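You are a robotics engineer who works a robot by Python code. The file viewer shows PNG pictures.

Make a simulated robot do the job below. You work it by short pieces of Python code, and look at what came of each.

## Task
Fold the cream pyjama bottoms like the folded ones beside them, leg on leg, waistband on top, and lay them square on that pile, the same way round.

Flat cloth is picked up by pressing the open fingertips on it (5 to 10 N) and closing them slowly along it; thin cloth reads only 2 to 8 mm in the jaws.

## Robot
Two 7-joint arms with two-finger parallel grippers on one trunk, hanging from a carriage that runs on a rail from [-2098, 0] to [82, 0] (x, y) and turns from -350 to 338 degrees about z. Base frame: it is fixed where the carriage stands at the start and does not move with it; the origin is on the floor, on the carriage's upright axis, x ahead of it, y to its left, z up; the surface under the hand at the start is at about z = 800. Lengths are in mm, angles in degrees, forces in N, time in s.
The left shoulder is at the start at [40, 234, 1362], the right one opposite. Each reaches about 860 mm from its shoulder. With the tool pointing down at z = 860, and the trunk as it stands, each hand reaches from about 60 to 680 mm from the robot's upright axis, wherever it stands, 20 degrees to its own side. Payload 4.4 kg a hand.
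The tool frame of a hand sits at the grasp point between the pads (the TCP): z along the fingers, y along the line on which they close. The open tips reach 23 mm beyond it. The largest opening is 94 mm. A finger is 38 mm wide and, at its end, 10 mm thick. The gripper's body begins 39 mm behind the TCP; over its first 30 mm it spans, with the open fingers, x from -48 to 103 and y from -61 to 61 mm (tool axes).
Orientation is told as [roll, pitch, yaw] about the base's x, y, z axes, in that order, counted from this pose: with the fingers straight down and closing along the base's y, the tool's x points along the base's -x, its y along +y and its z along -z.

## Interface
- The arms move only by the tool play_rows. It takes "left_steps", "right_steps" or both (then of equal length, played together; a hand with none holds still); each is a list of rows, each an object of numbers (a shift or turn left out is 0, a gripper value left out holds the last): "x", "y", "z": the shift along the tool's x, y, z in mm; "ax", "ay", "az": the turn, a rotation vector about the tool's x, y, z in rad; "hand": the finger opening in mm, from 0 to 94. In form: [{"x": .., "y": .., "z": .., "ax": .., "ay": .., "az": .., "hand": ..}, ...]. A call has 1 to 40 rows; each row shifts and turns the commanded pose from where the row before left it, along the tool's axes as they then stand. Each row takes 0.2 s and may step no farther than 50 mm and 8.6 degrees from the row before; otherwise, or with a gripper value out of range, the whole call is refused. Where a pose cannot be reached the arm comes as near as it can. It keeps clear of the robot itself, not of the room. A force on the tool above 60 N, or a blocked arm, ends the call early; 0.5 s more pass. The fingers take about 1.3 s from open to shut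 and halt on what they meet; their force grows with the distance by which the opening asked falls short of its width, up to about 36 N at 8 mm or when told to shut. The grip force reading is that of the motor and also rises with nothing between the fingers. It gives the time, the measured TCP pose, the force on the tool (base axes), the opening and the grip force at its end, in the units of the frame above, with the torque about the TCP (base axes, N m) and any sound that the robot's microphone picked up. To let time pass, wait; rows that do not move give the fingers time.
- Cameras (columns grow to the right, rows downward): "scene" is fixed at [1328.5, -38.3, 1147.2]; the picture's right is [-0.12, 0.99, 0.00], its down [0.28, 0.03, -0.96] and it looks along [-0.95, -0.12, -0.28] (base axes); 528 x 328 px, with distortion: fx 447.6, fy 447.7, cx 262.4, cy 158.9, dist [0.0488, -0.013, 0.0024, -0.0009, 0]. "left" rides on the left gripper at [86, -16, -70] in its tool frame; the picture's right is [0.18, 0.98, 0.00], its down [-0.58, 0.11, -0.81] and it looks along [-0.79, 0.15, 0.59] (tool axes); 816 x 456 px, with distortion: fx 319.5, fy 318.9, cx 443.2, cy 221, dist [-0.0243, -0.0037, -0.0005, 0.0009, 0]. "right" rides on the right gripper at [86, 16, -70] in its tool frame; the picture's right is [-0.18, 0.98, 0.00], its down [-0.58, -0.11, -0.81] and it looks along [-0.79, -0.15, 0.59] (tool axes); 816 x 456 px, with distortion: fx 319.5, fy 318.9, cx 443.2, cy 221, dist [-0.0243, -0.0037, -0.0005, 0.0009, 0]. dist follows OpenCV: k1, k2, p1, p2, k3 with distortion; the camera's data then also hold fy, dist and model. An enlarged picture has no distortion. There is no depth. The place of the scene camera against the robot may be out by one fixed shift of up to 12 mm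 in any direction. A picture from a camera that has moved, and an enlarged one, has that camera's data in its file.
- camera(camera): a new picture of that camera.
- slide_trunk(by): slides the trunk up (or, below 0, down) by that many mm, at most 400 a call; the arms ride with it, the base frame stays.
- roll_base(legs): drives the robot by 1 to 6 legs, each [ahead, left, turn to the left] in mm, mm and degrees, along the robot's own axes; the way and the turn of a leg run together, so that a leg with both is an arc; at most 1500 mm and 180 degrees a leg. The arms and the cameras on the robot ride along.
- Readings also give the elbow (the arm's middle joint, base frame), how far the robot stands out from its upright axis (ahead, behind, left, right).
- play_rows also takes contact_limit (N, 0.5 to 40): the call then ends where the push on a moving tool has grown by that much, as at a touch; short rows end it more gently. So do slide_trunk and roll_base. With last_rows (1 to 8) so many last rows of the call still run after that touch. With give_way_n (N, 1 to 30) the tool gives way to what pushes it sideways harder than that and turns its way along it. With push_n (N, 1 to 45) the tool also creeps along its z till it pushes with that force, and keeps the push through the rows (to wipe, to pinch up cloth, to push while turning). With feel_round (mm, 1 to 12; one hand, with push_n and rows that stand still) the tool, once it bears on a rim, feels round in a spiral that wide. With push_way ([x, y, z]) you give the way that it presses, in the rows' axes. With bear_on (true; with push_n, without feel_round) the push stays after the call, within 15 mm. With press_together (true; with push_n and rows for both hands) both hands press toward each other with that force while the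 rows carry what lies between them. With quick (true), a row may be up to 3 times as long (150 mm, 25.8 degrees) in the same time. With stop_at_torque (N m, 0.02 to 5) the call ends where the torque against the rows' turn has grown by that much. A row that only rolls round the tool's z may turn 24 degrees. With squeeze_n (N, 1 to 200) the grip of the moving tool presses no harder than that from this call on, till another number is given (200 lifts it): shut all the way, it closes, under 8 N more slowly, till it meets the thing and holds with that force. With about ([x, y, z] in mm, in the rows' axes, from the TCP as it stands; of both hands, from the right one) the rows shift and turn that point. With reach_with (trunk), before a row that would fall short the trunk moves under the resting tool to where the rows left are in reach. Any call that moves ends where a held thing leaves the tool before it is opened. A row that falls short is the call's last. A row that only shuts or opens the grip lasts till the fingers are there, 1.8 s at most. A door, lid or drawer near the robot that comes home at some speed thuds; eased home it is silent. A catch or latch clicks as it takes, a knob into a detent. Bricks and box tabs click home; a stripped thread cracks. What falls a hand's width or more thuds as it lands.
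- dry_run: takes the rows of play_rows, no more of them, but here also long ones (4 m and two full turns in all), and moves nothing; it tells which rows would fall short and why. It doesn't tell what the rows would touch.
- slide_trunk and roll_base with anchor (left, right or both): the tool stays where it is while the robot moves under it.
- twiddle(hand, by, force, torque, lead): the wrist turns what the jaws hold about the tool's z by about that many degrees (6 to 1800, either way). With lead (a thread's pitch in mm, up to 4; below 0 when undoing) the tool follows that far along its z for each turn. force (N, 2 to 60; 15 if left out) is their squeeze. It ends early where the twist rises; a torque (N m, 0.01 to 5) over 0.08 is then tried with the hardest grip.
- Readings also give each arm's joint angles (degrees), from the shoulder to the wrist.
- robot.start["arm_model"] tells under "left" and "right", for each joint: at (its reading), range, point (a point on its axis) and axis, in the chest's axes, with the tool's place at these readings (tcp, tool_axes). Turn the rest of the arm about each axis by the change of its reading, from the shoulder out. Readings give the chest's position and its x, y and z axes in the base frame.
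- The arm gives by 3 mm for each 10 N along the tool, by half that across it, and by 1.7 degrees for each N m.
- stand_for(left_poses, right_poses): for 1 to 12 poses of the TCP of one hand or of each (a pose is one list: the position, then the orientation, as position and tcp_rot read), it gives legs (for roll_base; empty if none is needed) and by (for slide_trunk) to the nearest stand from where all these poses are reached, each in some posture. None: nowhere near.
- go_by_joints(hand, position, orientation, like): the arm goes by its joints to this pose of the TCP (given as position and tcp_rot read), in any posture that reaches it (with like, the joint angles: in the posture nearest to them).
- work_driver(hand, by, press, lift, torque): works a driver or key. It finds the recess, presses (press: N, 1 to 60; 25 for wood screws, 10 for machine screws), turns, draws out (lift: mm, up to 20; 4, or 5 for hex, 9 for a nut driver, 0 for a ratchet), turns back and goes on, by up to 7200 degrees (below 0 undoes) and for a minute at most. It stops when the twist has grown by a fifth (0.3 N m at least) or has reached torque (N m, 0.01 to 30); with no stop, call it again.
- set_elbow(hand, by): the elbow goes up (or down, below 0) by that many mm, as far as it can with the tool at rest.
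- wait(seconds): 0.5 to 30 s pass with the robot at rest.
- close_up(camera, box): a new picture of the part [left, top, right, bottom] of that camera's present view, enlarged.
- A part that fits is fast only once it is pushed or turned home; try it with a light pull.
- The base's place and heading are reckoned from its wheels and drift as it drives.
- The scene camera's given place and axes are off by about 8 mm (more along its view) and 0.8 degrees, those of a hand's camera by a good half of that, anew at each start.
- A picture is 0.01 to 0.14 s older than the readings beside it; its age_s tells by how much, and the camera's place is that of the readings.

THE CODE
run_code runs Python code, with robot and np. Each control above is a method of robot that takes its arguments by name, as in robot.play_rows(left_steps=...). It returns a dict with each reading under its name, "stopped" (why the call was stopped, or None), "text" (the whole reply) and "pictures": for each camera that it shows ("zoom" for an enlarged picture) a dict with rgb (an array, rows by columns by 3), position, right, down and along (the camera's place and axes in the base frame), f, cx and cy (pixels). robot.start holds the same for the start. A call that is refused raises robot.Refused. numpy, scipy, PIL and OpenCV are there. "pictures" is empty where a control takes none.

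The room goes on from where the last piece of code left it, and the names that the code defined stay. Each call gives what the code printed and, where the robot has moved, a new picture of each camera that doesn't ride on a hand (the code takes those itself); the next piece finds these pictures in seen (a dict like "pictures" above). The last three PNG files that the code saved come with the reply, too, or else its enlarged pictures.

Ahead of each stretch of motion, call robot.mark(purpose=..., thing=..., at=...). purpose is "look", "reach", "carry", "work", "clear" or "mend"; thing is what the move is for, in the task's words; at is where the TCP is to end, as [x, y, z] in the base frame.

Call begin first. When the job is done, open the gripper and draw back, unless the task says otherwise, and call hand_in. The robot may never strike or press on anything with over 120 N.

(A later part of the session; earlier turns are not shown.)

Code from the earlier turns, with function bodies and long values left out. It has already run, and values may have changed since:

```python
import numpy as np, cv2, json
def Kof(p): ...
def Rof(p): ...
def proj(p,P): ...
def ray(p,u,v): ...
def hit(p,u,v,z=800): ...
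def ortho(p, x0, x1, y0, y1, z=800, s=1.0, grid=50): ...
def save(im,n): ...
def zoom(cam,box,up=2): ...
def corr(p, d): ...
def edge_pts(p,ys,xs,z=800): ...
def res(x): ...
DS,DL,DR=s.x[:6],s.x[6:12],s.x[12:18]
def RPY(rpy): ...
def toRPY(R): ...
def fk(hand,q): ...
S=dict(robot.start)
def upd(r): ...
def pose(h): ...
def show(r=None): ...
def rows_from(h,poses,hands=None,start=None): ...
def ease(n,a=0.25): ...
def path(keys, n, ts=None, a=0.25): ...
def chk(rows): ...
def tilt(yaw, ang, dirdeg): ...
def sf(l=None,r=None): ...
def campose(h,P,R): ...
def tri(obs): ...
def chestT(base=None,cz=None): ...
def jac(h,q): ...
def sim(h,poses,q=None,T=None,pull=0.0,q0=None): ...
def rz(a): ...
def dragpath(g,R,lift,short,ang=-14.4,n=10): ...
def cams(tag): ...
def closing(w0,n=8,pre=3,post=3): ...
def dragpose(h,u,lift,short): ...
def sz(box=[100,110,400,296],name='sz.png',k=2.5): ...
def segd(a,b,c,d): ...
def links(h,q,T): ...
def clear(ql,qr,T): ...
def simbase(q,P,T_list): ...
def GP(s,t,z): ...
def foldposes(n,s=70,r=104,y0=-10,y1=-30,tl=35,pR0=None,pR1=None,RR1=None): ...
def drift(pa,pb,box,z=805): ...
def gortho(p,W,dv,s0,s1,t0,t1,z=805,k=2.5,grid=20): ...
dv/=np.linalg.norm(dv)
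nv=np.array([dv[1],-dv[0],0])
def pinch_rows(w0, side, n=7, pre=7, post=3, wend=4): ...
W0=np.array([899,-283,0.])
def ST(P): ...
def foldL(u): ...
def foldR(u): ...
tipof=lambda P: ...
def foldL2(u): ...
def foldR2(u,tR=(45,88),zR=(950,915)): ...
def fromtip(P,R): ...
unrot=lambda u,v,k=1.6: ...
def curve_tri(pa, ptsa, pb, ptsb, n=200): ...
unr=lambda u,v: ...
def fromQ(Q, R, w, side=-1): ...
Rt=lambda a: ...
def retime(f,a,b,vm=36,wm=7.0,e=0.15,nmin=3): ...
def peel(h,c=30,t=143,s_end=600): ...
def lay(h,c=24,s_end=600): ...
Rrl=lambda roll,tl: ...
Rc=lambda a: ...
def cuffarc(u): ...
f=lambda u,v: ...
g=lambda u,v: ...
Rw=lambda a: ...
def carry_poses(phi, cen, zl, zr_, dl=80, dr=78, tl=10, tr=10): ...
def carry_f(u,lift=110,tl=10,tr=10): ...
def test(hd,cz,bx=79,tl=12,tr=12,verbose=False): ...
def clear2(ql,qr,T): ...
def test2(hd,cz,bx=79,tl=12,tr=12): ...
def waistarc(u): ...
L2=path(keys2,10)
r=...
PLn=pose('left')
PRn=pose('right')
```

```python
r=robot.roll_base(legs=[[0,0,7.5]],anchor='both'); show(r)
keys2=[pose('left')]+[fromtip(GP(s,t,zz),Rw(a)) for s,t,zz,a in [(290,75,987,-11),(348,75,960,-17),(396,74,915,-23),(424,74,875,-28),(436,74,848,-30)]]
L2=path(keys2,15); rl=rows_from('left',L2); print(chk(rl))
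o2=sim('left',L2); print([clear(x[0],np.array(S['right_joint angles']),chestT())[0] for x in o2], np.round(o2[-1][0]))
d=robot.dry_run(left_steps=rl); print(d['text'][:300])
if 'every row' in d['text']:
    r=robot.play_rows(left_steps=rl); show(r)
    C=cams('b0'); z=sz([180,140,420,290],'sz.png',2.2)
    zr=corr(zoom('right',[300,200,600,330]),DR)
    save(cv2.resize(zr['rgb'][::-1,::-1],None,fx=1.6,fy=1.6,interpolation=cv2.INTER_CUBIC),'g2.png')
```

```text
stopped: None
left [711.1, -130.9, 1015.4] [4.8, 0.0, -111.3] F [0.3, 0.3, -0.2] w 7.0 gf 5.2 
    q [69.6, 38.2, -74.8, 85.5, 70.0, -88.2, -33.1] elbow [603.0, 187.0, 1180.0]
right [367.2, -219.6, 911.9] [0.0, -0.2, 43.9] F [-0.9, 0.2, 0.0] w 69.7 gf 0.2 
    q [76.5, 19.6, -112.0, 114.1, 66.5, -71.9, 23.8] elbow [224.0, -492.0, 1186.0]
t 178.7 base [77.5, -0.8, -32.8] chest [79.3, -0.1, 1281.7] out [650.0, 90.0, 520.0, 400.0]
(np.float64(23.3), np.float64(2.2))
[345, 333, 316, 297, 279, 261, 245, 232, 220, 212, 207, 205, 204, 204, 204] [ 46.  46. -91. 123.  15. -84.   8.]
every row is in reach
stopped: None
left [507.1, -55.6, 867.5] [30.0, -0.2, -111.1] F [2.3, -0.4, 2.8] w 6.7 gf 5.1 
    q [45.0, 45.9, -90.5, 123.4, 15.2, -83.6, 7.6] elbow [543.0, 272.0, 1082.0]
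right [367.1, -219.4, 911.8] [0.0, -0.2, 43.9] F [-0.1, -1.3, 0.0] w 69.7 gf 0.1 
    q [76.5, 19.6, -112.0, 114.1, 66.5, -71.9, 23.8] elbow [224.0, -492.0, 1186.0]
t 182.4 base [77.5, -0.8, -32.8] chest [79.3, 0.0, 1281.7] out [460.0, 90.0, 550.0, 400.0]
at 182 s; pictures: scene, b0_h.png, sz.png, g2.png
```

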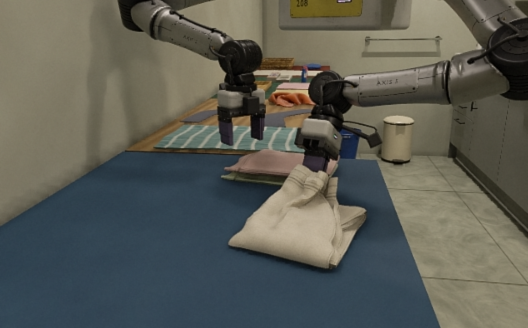

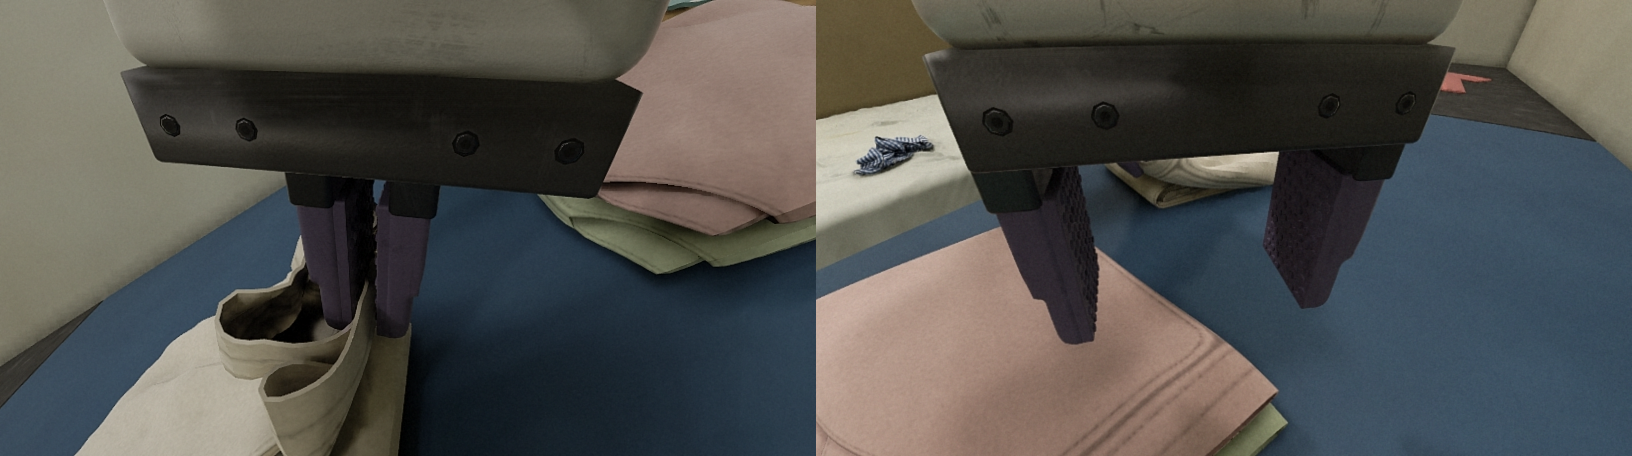

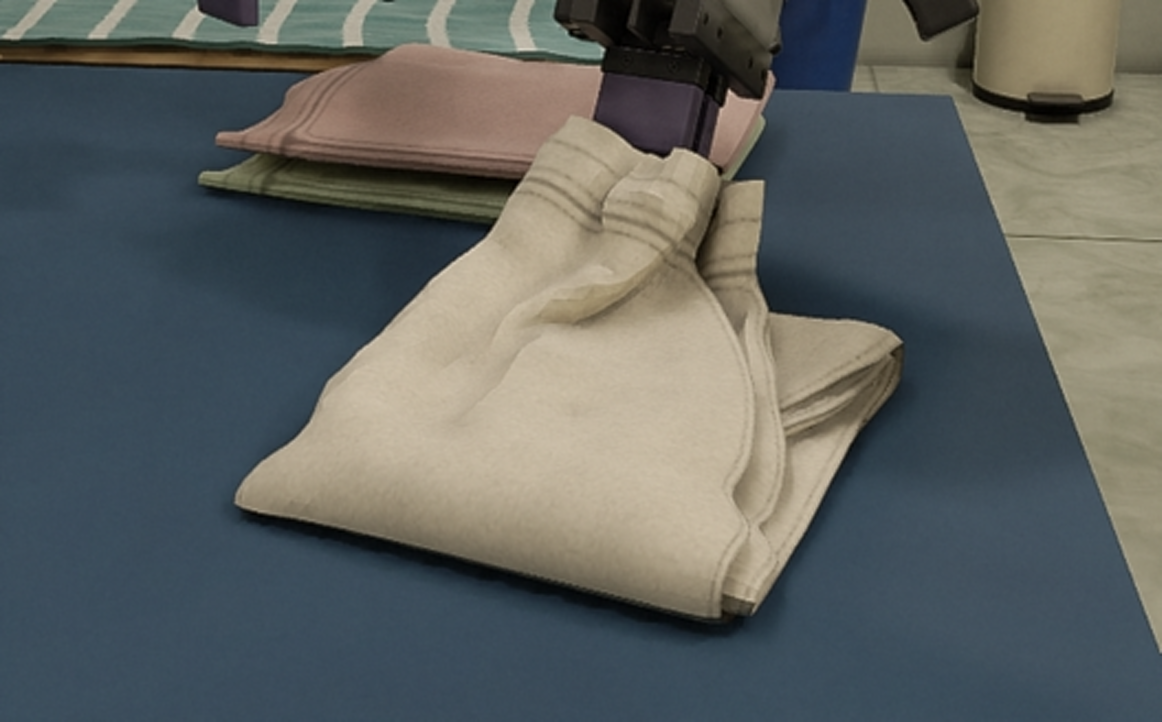

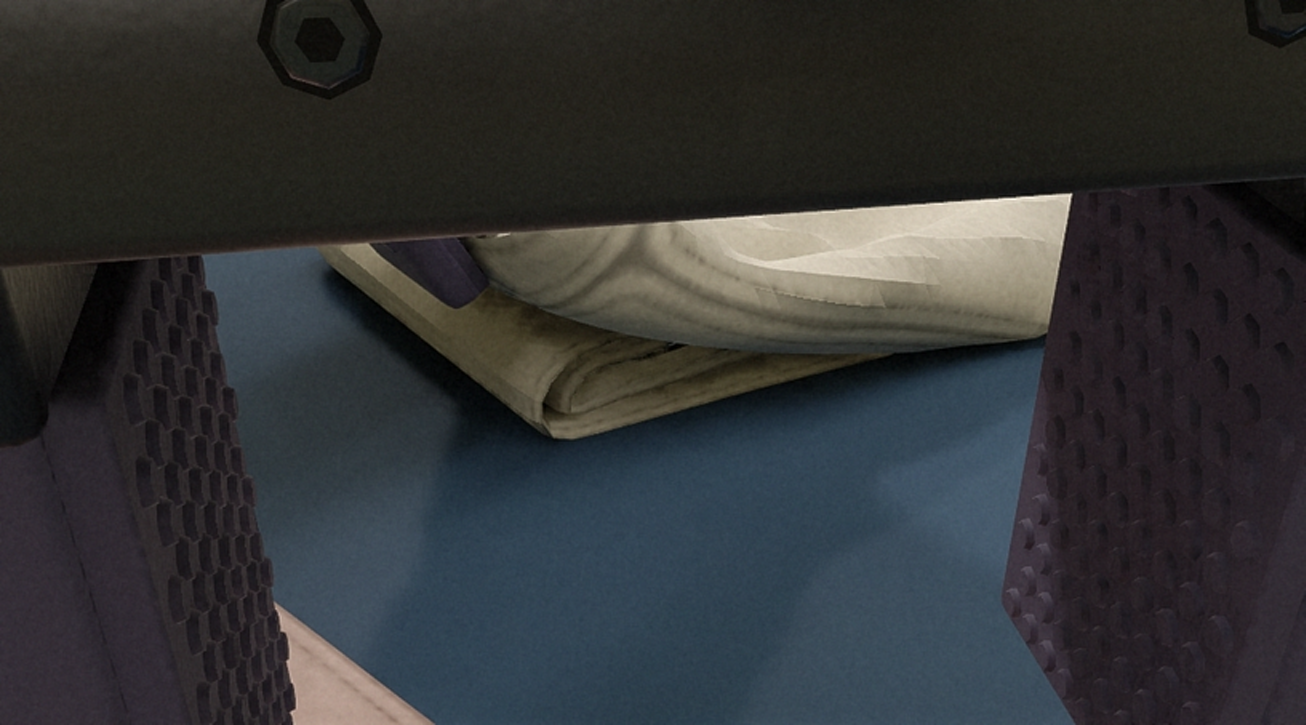

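```python
for u,v,zz in [(237,500,809),(250,512,802),(480,566,802),(715,617,802),(750,615,802),(902,350,815)]:
    print((u,v),np.round(ST(hit(z,u/2.2,v/2.2,zz))))
zz_=sz([220,150,380,250],'sz.png',2.6)
zl=corr(zoom('left',[380,0,816,240]),DL)
save(cv2.resize(zl['rgb'][::-1,::-1],None,fx=1.6,fy=1.6,interpolation=cv2.INTER_CUBIC),'g1.png')
print(ST(tipof(pose('left'))),tipof(pose('left')))
```

```text
(237, 500) [220.  24.]
(250, 512) [227.  25.]
(480, 566) [230. 108.]
(715, 617) [235. 183.]
(750, 615) [241. 192.]
(902, 350) [427. 184.]
[435.6   73.35] [517.8  -59.8  847.58]
at 182 s; pictures: sz.png, g1.png
```

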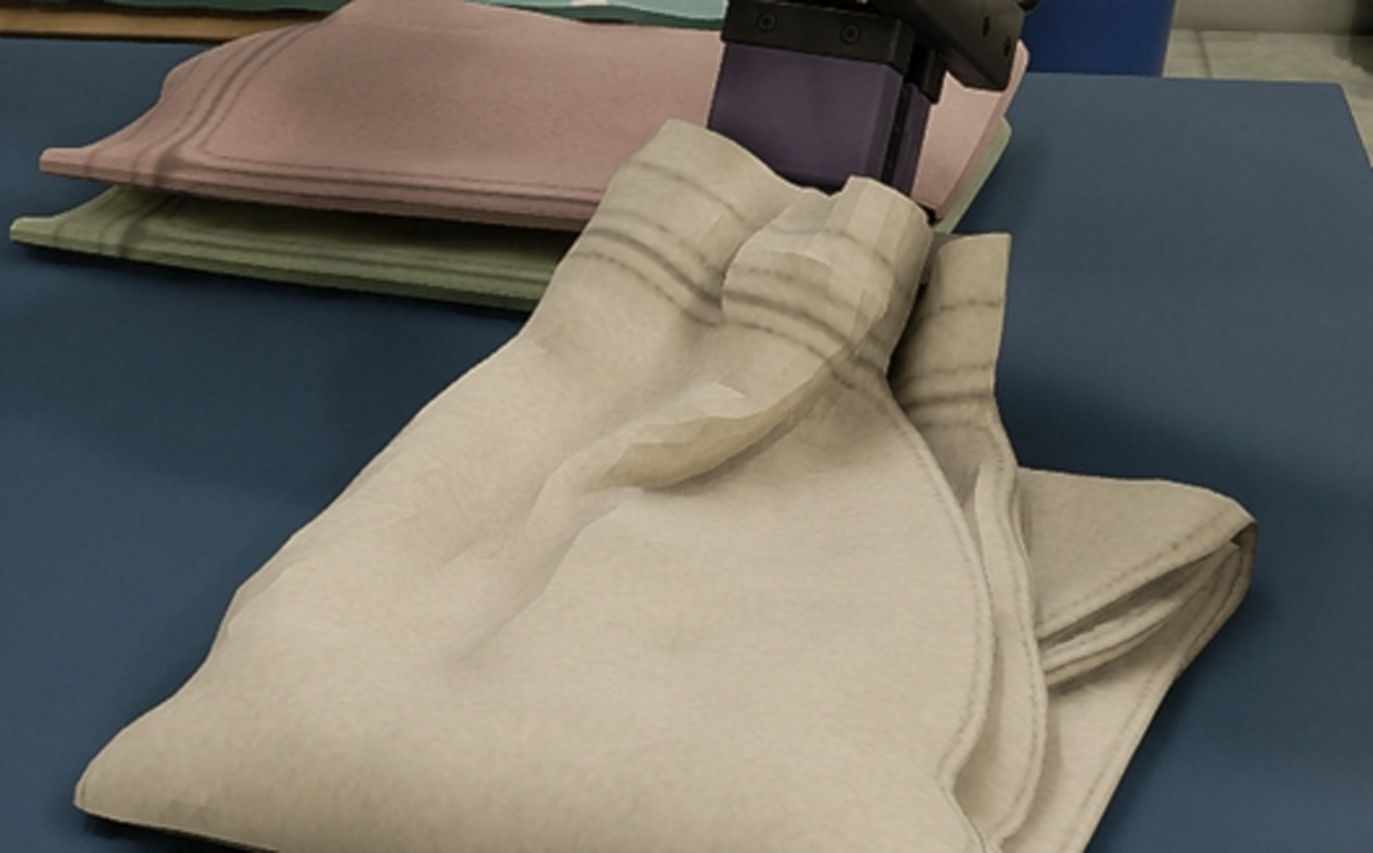

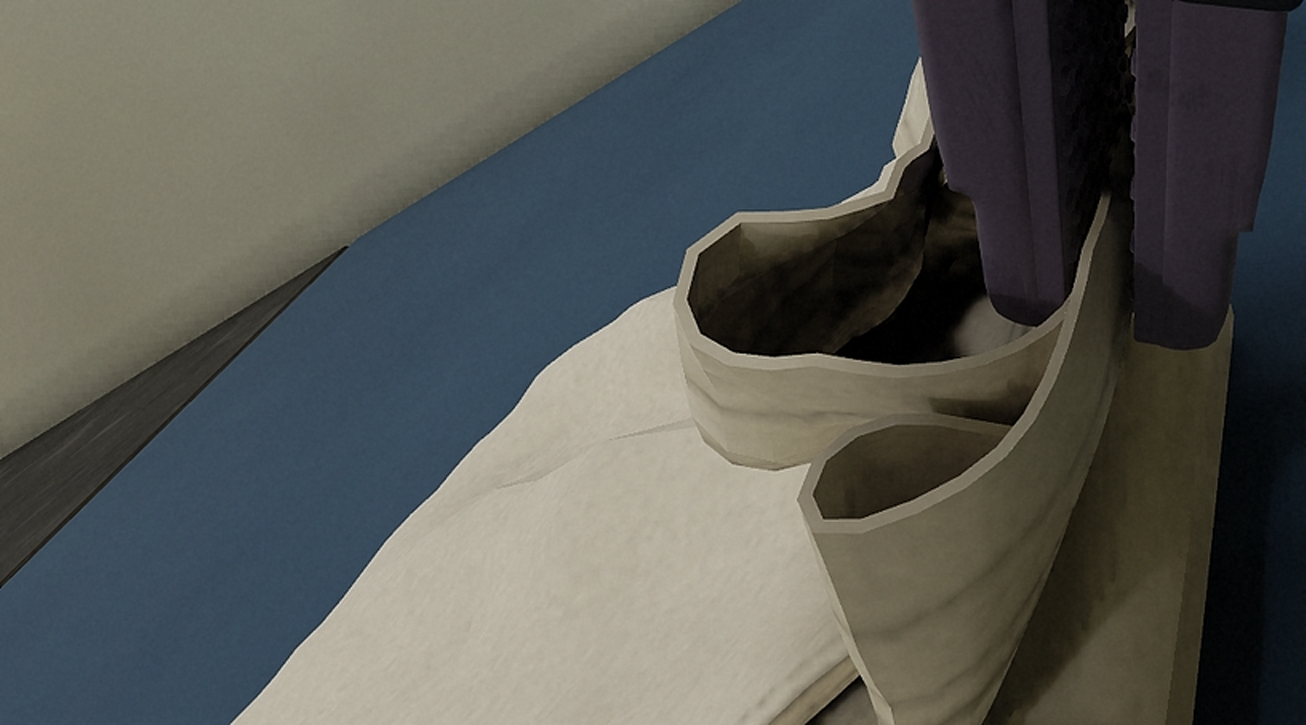

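```python
P=pose('left'); Qs=tipof(P)+6.7/2*P[1][:,1]; print(ST(Qs),Qs[2])
seq=[(433.5,849,-29,13),(435,849,-27,20),(438,849,-24,27),(444,848,-21,30),(453,847,-19,30),(464,846,-17,30),(475,846,-16,30),(484,851,-15,30),(488,866,-13,30),(484,888,-10,34),(468,908,-7,40),(444,920,-4,46),(420,925,-2,50),(405,926,0,50)]
ts=[73.5,74,74,75,76,77,78,79,80,82,85,89,93,95]
LS=[fromQ(GP(s,t,zz),Rw(a),w,side=+1) for (s,zz,a,w),t in zip(seq,ts)]; hands=[w for *_,w in seq]
rl=rows_from('left',LS,hands); print(chk(rl))
o=sim('left',LS); print([clear(x[0],np.array(S['right_joint angles']),chestT())[0] for x in o],[round(x[0][3]) for x in o],max(x[2] for x in o))
d=robot.dry_run(left_steps=rl); print(d['text'][:400])
if 'every row' in d['text']:
    robot.mark(purpose='clear',thing='waistband of the cream pyjama bottoms',at=[float(x) for x in LS[-1][0]])
    r=robot.play_rows(left_steps=rl); show(r)
    C=cams('b1'); z=sz([200,150,400,280],'sz.png',2.6)
    save(gortho(C['left'],W0,dv,200,520,-30,220,z=825,k=3.5),'g3.png')
```

```text
[432.7   73.34] 849.2565268591165
(np.float64(25.9), np.float64(3.0))
[204, 204, 204, 205, 206, 207, 208, 209, 210, 212, 215, 223, 234, 242] [123, 124, 124, 124, 125, 126, 127, 128, 130, 132, 132, 129, 125, 121] 0.027240183426633632
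every row is in reach
stopped: None
left [530.9, -41.1, 950.1] [0.1, 0.1, -111.0] F [0.8, 1.6, 1.4] w 50.3 gf 0.1 
    q [56.0, 50.9, -79.3, 121.5, 63.6, -87.3, -8.7] elbow [573.0, 282.0, 1141.0]
right [367.1, -219.5, 911.8] [0.0, -0.2, 43.9] F [0.1, -2.0, 0.5] w 69.7 gf 0.1 
    q [76.5, 19.6, -112.0, 114.1, 66.5, -71.9, 23.8] elbow [224.0, -492.0, 1186.0]
t 185.8 base [77.5, -0.8, -32.8] chest [79.3, 0.0, 1281.8] out [460.0, 90.0, 580.0, 400.0]
at 186 s; pictures: scene, b1_h.png, sz.png, g3.png
```

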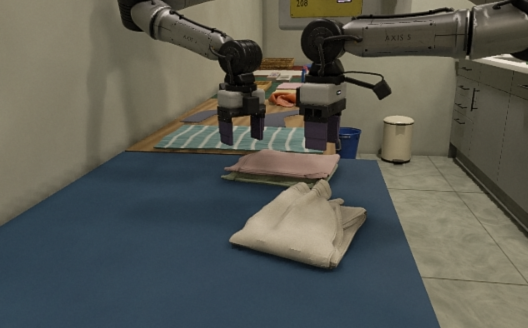

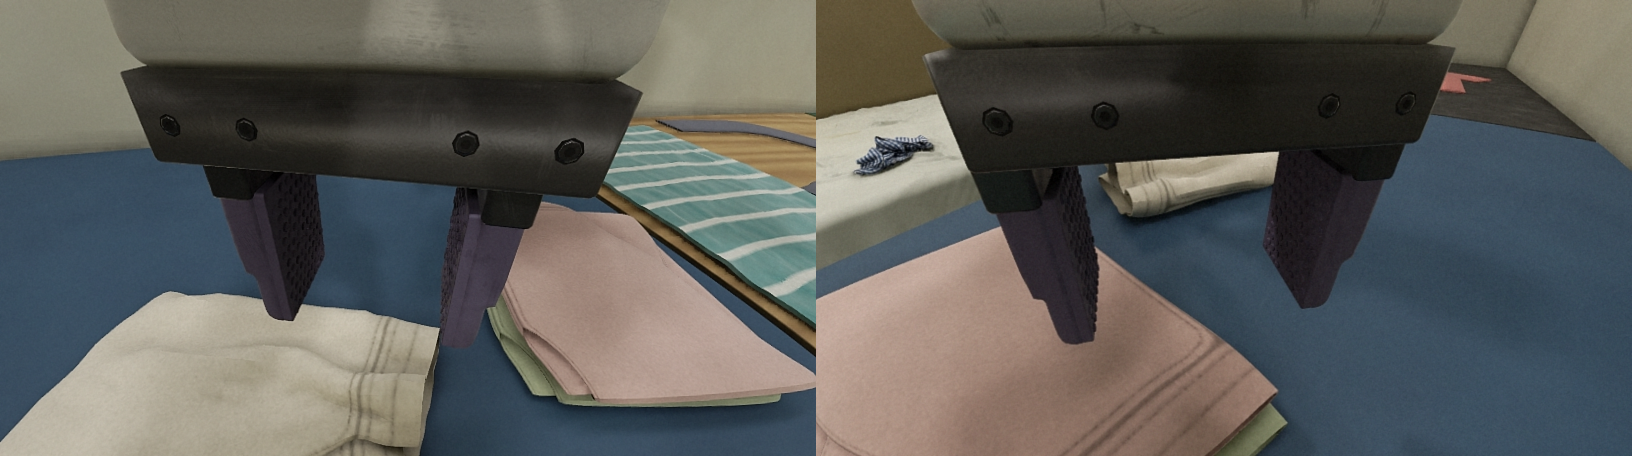

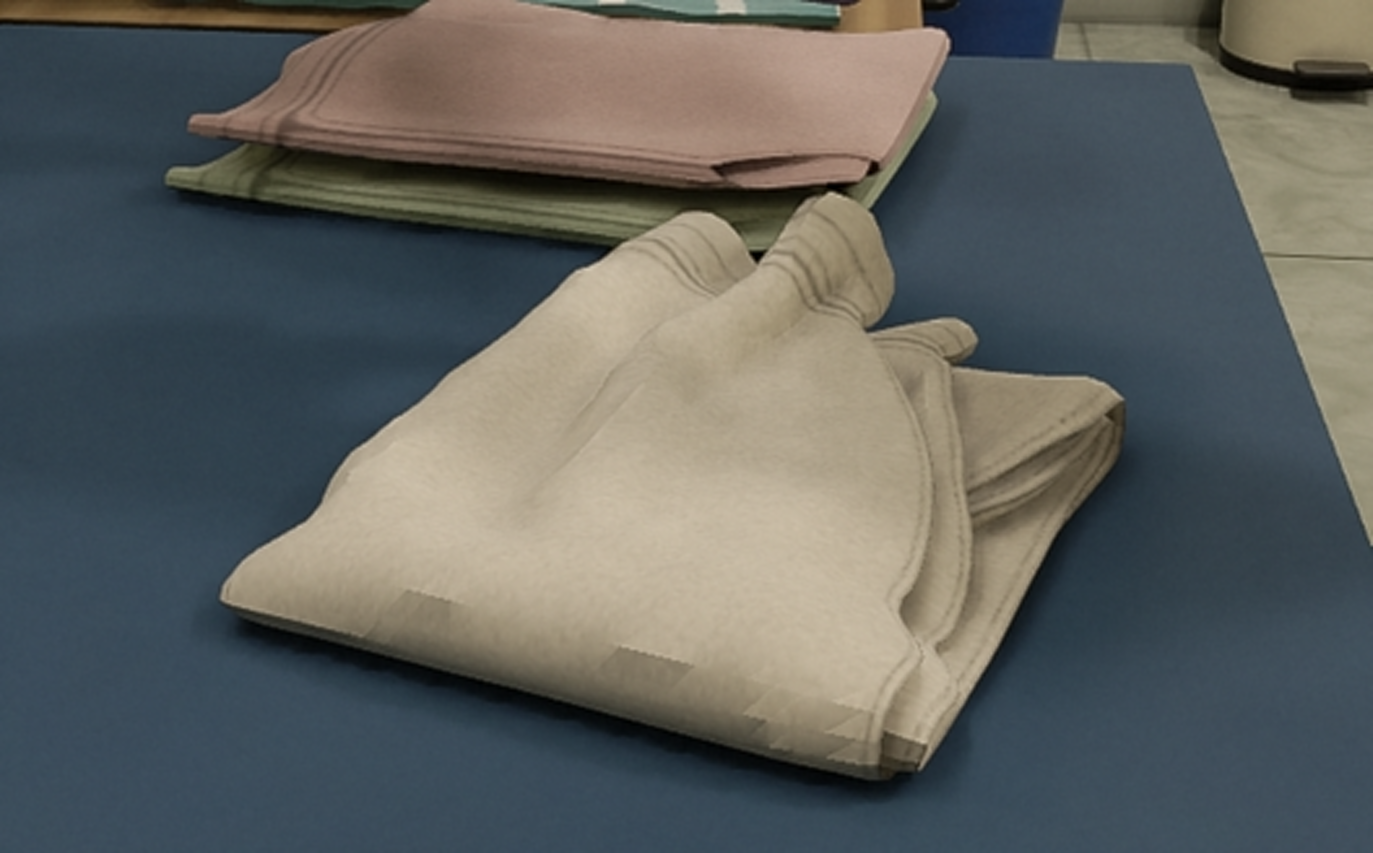

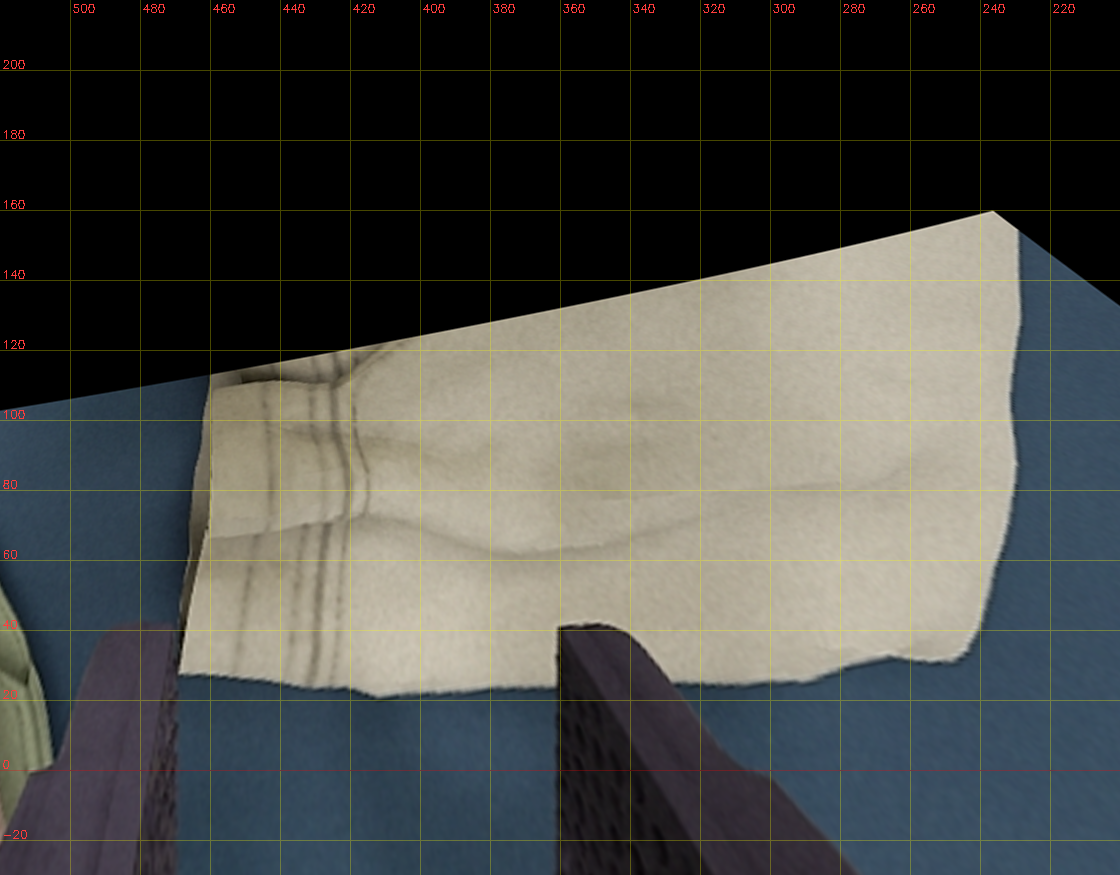

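```python
zs=sz([270,170,380,240],'sz.png',2.6)
zl=corr(zoom('left',[340,0,600,190]),DL)
save(cv2.resize(zl['rgb'][::-1,::-1],None,fx=1.6,fy=1.6,interpolation=cv2.INTER_CUBIC),'g1.png')
zr=corr(zoom('right',[350,220,550,320]),DR)
save(cv2.resize(zr['rgb'][::-1,::-1],None,fx=1.6,fy=1.6,interpolation=cv2.INTER_CUBIC),'g2.png')
print(zs['rgb'].shape,zl['rgb'].shape,zr['rgb'].shape)
```

```text
(328, 528, 3) (453, 816, 3) (453, 816, 3)
at 186 s; pictures: sz.png, g1.png, g2.png
```

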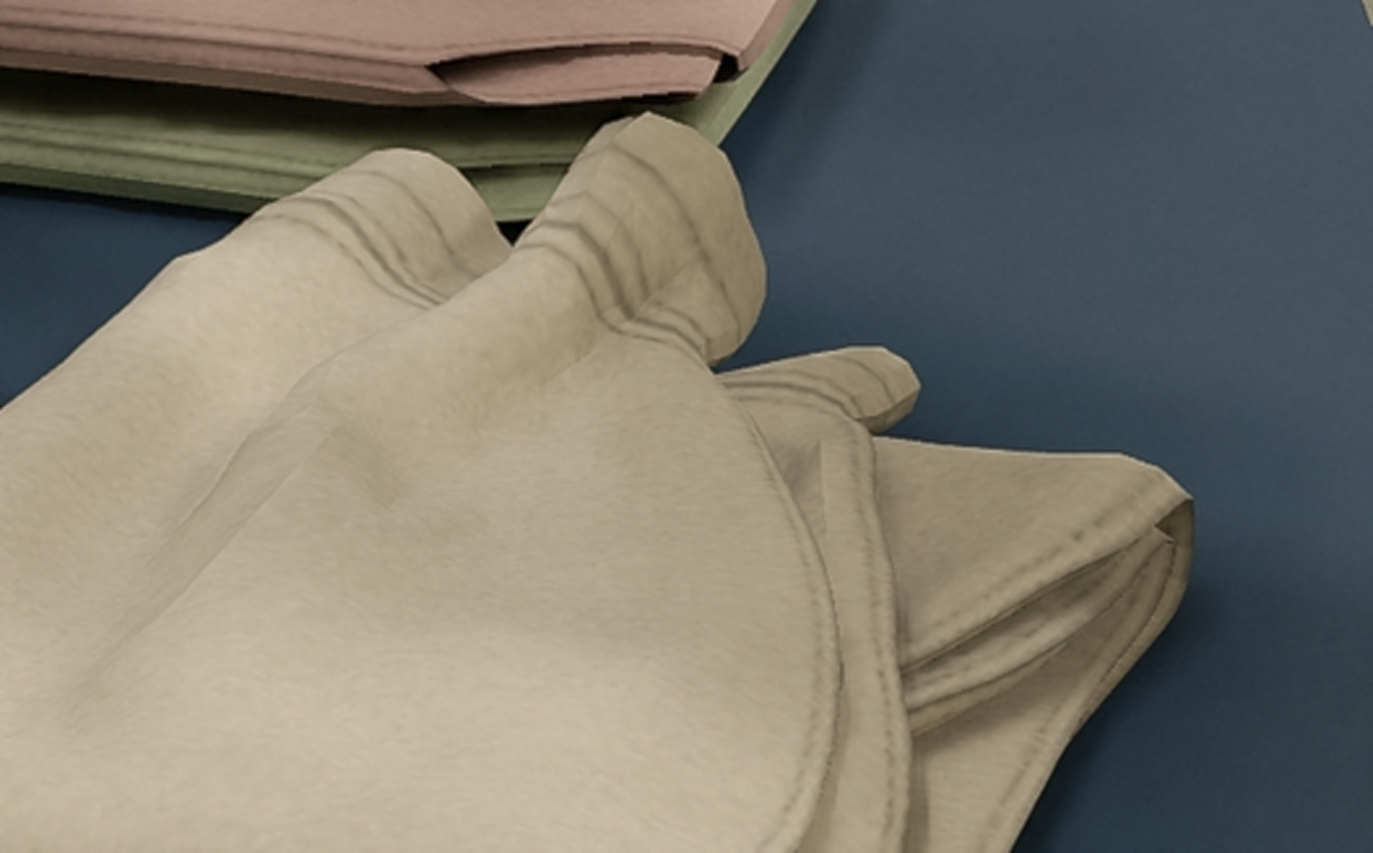

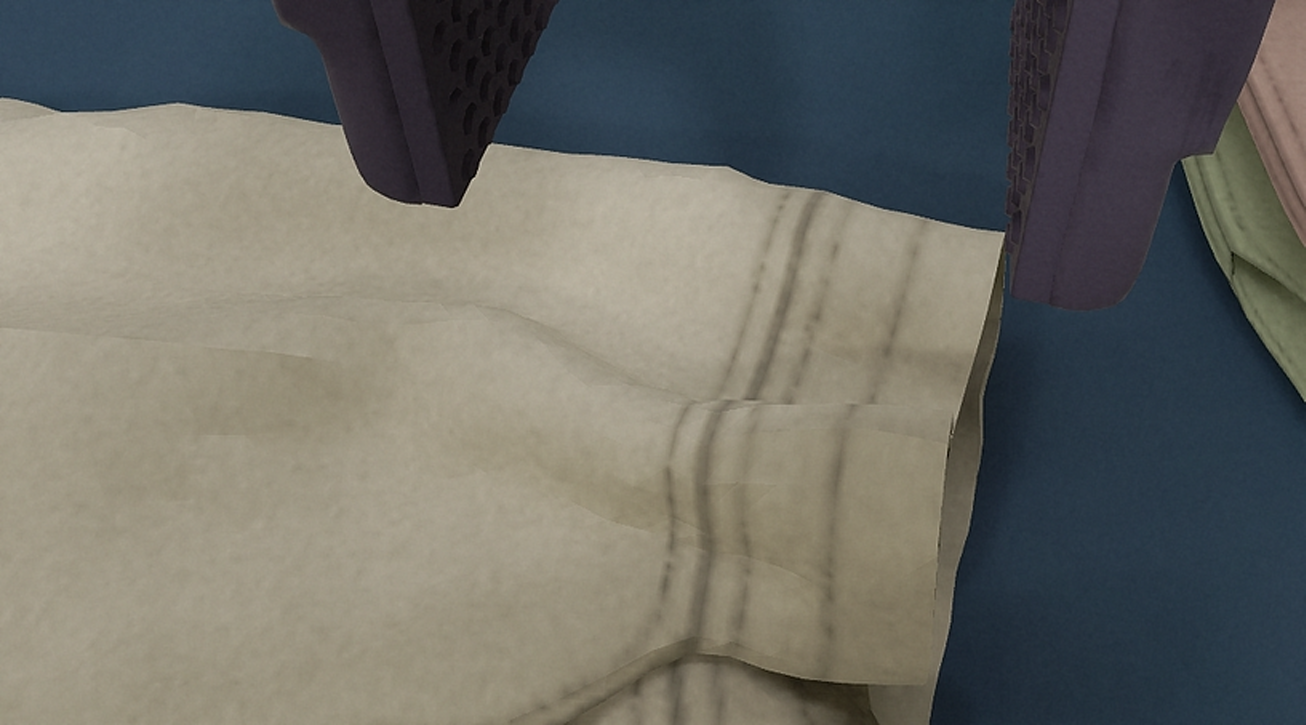

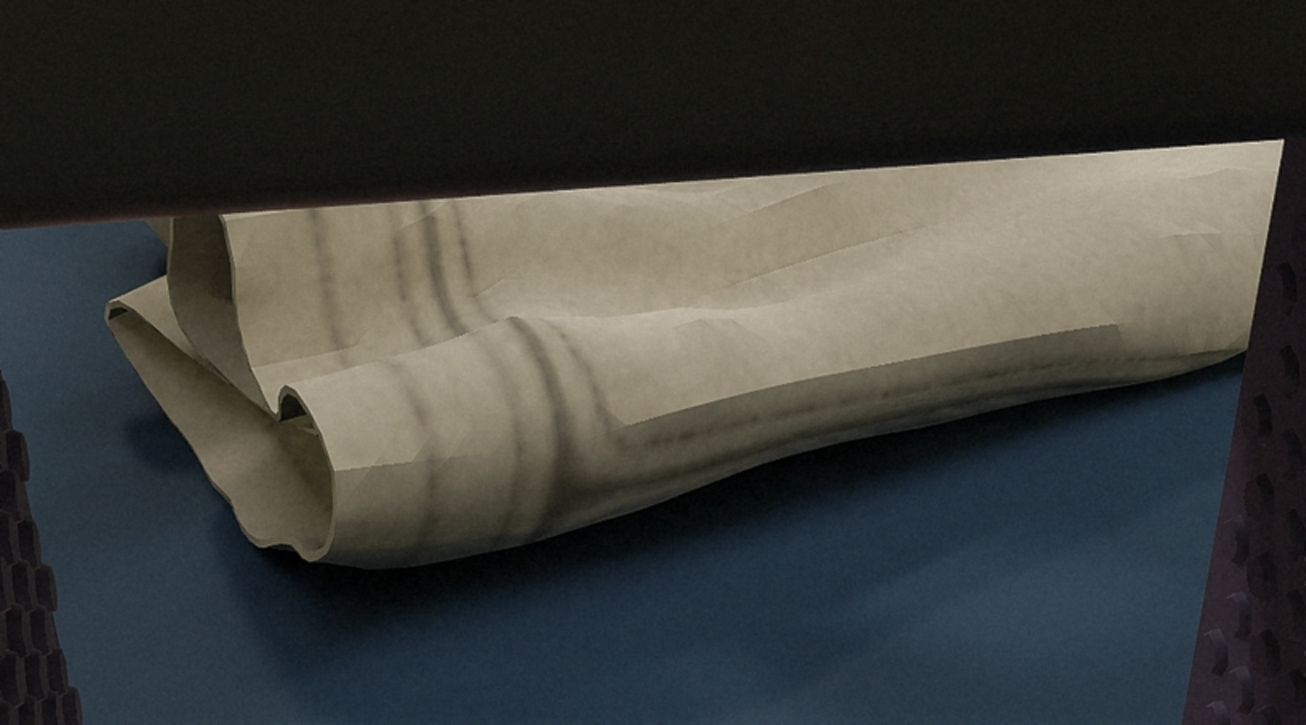

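```python
fl=lambda u,v:(816-u/1.6,453-v/1.6); fs=lambda u,v:(u/2.6,v/2.6)
def T3(*obs):
    X,e=tri(list(obs)); print(np.round(ST(X)),round(X[2]),e); return X
T3((zs,fs(648,113)),(zl,fl(945,445)))
T3((zs,fs(400,150)),(zr,fl(290,387)))
T3((zs,fs(765,280)),(zl,fl(932,683)))
T3((zs,fs(918,385)),(zr,fl(107,308)))
T3((zs,fs(690,350)),(zl,fl(693,645)))
T3((zs,fs(305,405)),(zl,fl(400,310)))
T3((zl,fl(1003,235)),(zr,fl(305,400)))
T3((zl,fl(962,400)),(zr,fl(275,412)))
for zz in (803,808): print(np.round(ST(hit(zr,*fl(312,560),zz))),np.round(ST(hit(zr,*fl(400,567),zz))),np.round(ST(hit(zr,*fl(900,425),zz))))
```

```text
[458.  87.] 852 [0.8, 0.8]
[463.  43.] 839 [2.3, 2.3]
[459. 108.] 827 [1.5, 1.5]
[458. 133.] 816 [0.8, 0.8]
[424. 109.] 828 [1.9, 1.9]
[363.  70.] 834 [0.0, 0.0]
[466.  40.] 841 [1.0, 1.0]
[460.  64.] 826 [1.6, 1.6]
[458.  58.] [448.  48.] [355.  37.]
[462.  50.] [452.  41.] [361.  30.]
at 186 s; pictures: none, as the robot has not moved
```

```python
Rv=Rw(0)
keys=[pose('left'),fromtip(GP(426,84,880),Rv),fromtip(GP(433,85,854),Rv),fromtip(GP(433,92,840),Rv),fromtip(GP(433,100,828),Rv)]
LS=path(keys,10,ts=[0,3,5,6.5,8],a=0.2)
hands=[40,30,20]+[20]*7
rl=rows_from('left',LS,hands); print(chk(rl))
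o=sim('left',LS); print([clear(x[0],np.array(S['right_joint angles']),chestT())[0] for x in o])
robot.mark(purpose='work',thing='smooth the waistband of the cream pyjama bottoms flat',at=[float(x) for x in LS[-1][0]])
r=robot.play_rows(left_steps=rl); show(r)
p0=pose('left')
LS=[(p0[0]+nv*1.0*i+[0,0,-3.0*i],p0[1]) for i in range(1,6)]
r=robot.play_rows(left_steps=rows_from('left',LS),contact_limit=8); show(r); print(ST(tipof(pose('left'))),tipof(pose('left')))
C=cams('b2'); z=sz([250,160,390,250],'sz.png',2.4)
zr=corr(zoom('right',[350,220,550,320]),DR)
save(cv2.resize(zr['rgb'][::-1,::-1],None,fx=1.4,fy=1.4,interpolation=cv2.INTER_CUBIC),'g2.png')
```

```text
(np.float64(14.9), np.float64(0.0))
[241, 237, 234, 233, 232, 232, 235, 240, 244, 246]
stopped: None
left [529.7, -35.2, 850.1] [0.1, 0.1, -111.0] F [0.7, -1.0, 3.2] w 19.9 gf 0.0 
    q [47.7, 48.1, -83.3, 111.6, 54.1, -77.6, -12.0] elbow [553.0, 278.0, 1101.0]
right [367.2, -219.5, 911.9] [0.0, -0.2, 43.9] F [0.1, -2.0, 0.7] w 69.7 gf 0.1 
    q [76.5, 19.6, -112.0, 114.1, 66.5, -71.9, 23.8] elbow [224.0, -492.0, 1186.0]
t 188.0 base [77.5, -0.8, -32.8] chest [79.4, -0.1, 1281.8] out [460.0, 90.0, 560.0, 400.0]
stopped: None
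left [531.3, -31.2, 837.2] [0.2, 0.0, -111.1] F [0.0, -3.0, 6.5] w 19.9 gf 0.0 
    q [46.6, 48.1, -83.7, 110.2, 53.2, -75.8, -12.9] elbow [550.0, 281.0, 1097.0]
right [367.5, -219.8, 911.9] [0.0, -0.2, 43.9] F [0.1, -1.9, 0.8] w 69.7 gf 0.1 
    q [76.5, 19.6, -112.0, 114.1, 66.4, -71.9, 23.8] elbow [224.0, -492.0, 1186.0]
t 189.5 base [77.5, -0.8, -32.8] chest [79.5, -0.3, 1281.9] out [460.0, 90.0, 560.0, 400.0]
[433.05 104.89] [531.37 -31.23 814.2 ]
at 191 s; pictures: scene, b2_h.png, sz.png, g2.png
```

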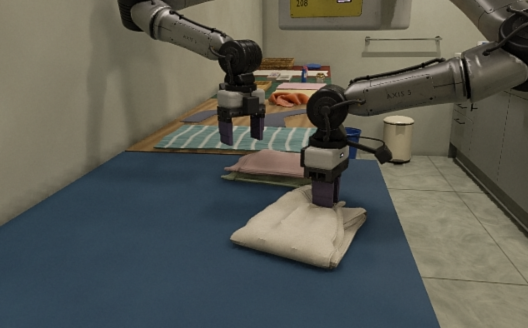

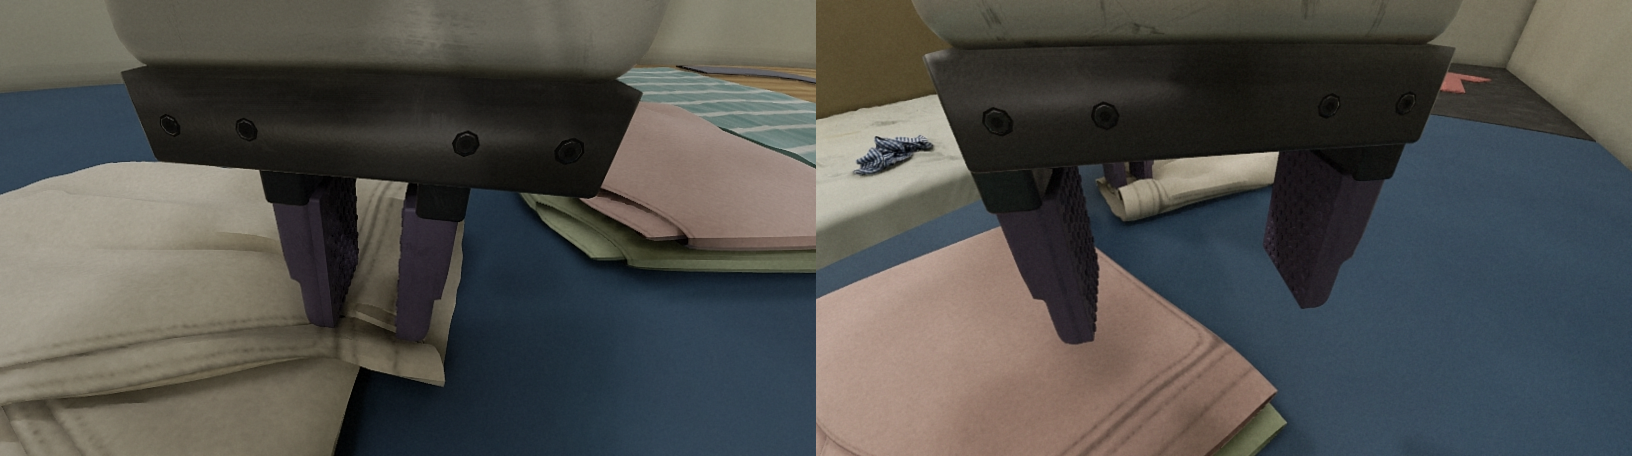

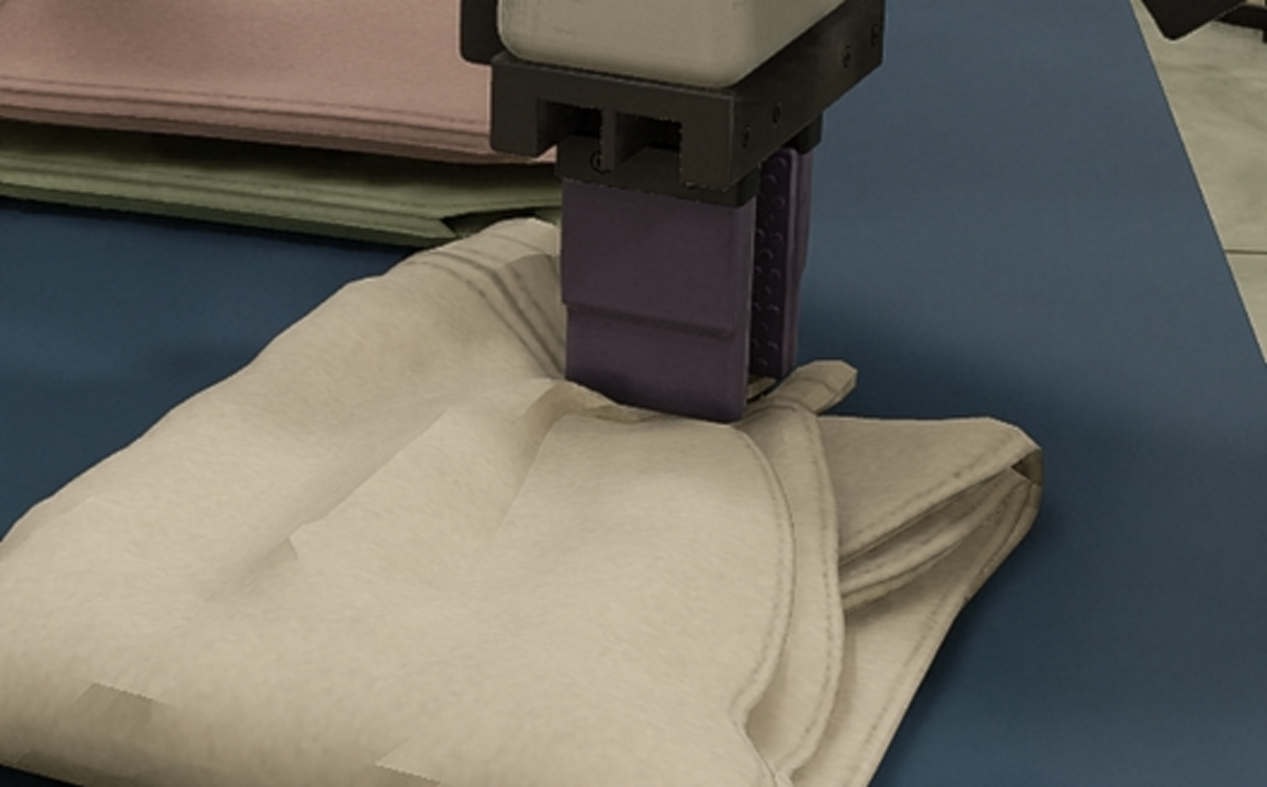

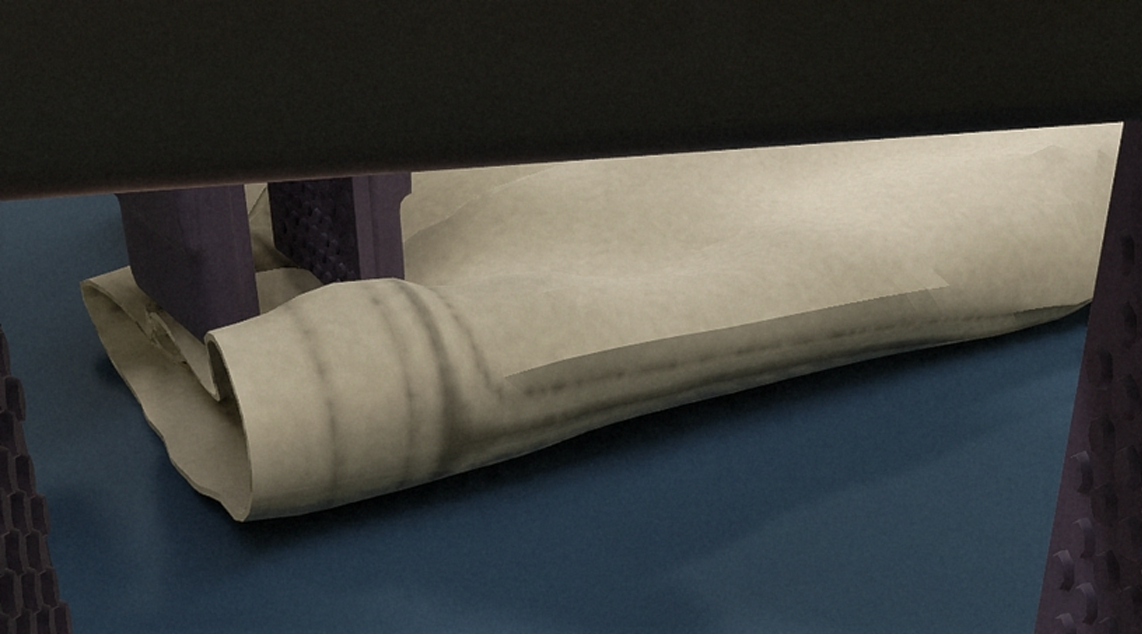

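```python
keys=[pose('left'),fromtip(GP(433,106,835),Rv),fromtip(GP(433,92,862),Rv),fromtip(GP(433,62,866),Rv),fromtip(GP(433,48,856),Rv)]
LS=path(keys,9,a=0.2); rl=rows_from('left',LS); print(chk(rl))
o=sim('left',LS); print([clear(x[0],np.array(S['right_joint angles']),chestT())[0] for x in o])
r=robot.play_rows(left_steps=rl); show(r)
C=cams('b3'); z=sz([250,160,390,250],'sz.png',2.4)
zr=corr(zoom('right',[350,220,550,320]),DR)
save(cv2.resize(zr['rgb'][::-1,::-1],None,fx=1.4,fy=1.4,interpolation=cv2.INTER_CUBIC),'g2.png')
```

```text
(np.float64(14.5), np.float64(0.1))
[251, 251, 249, 243, 235, 223, 211, 202, 198]
stopped: None
left [511.2, -83.3, 877.2] [-0.2, -0.1, -111.0] F [0.6, 1.5, 2.2] w 19.9 gf 0.2 
    q [51.0, 41.7, -82.9, 111.8, 56.2, -83.0, -7.5] elbow [562.0, 235.0, 1096.0]
right [367.2, -219.4, 911.9] [0.0, -0.2, 43.9] F [0.6, -2.1, 0.0] w 69.7 gf 0.0 
    q [76.5, 19.6, -112.0, 114.1, 66.4, -71.9, 23.8] elbow [224.0, -492.0, 1186.0]
t 197.1 base [77.5, -0.8, -32.8] chest [79.4, 0.0, 1282.2] out [460.0, 90.0, 530.0, 400.0]
at 197 s; pictures: scene, b3_h.png, sz.png, g2.png
```

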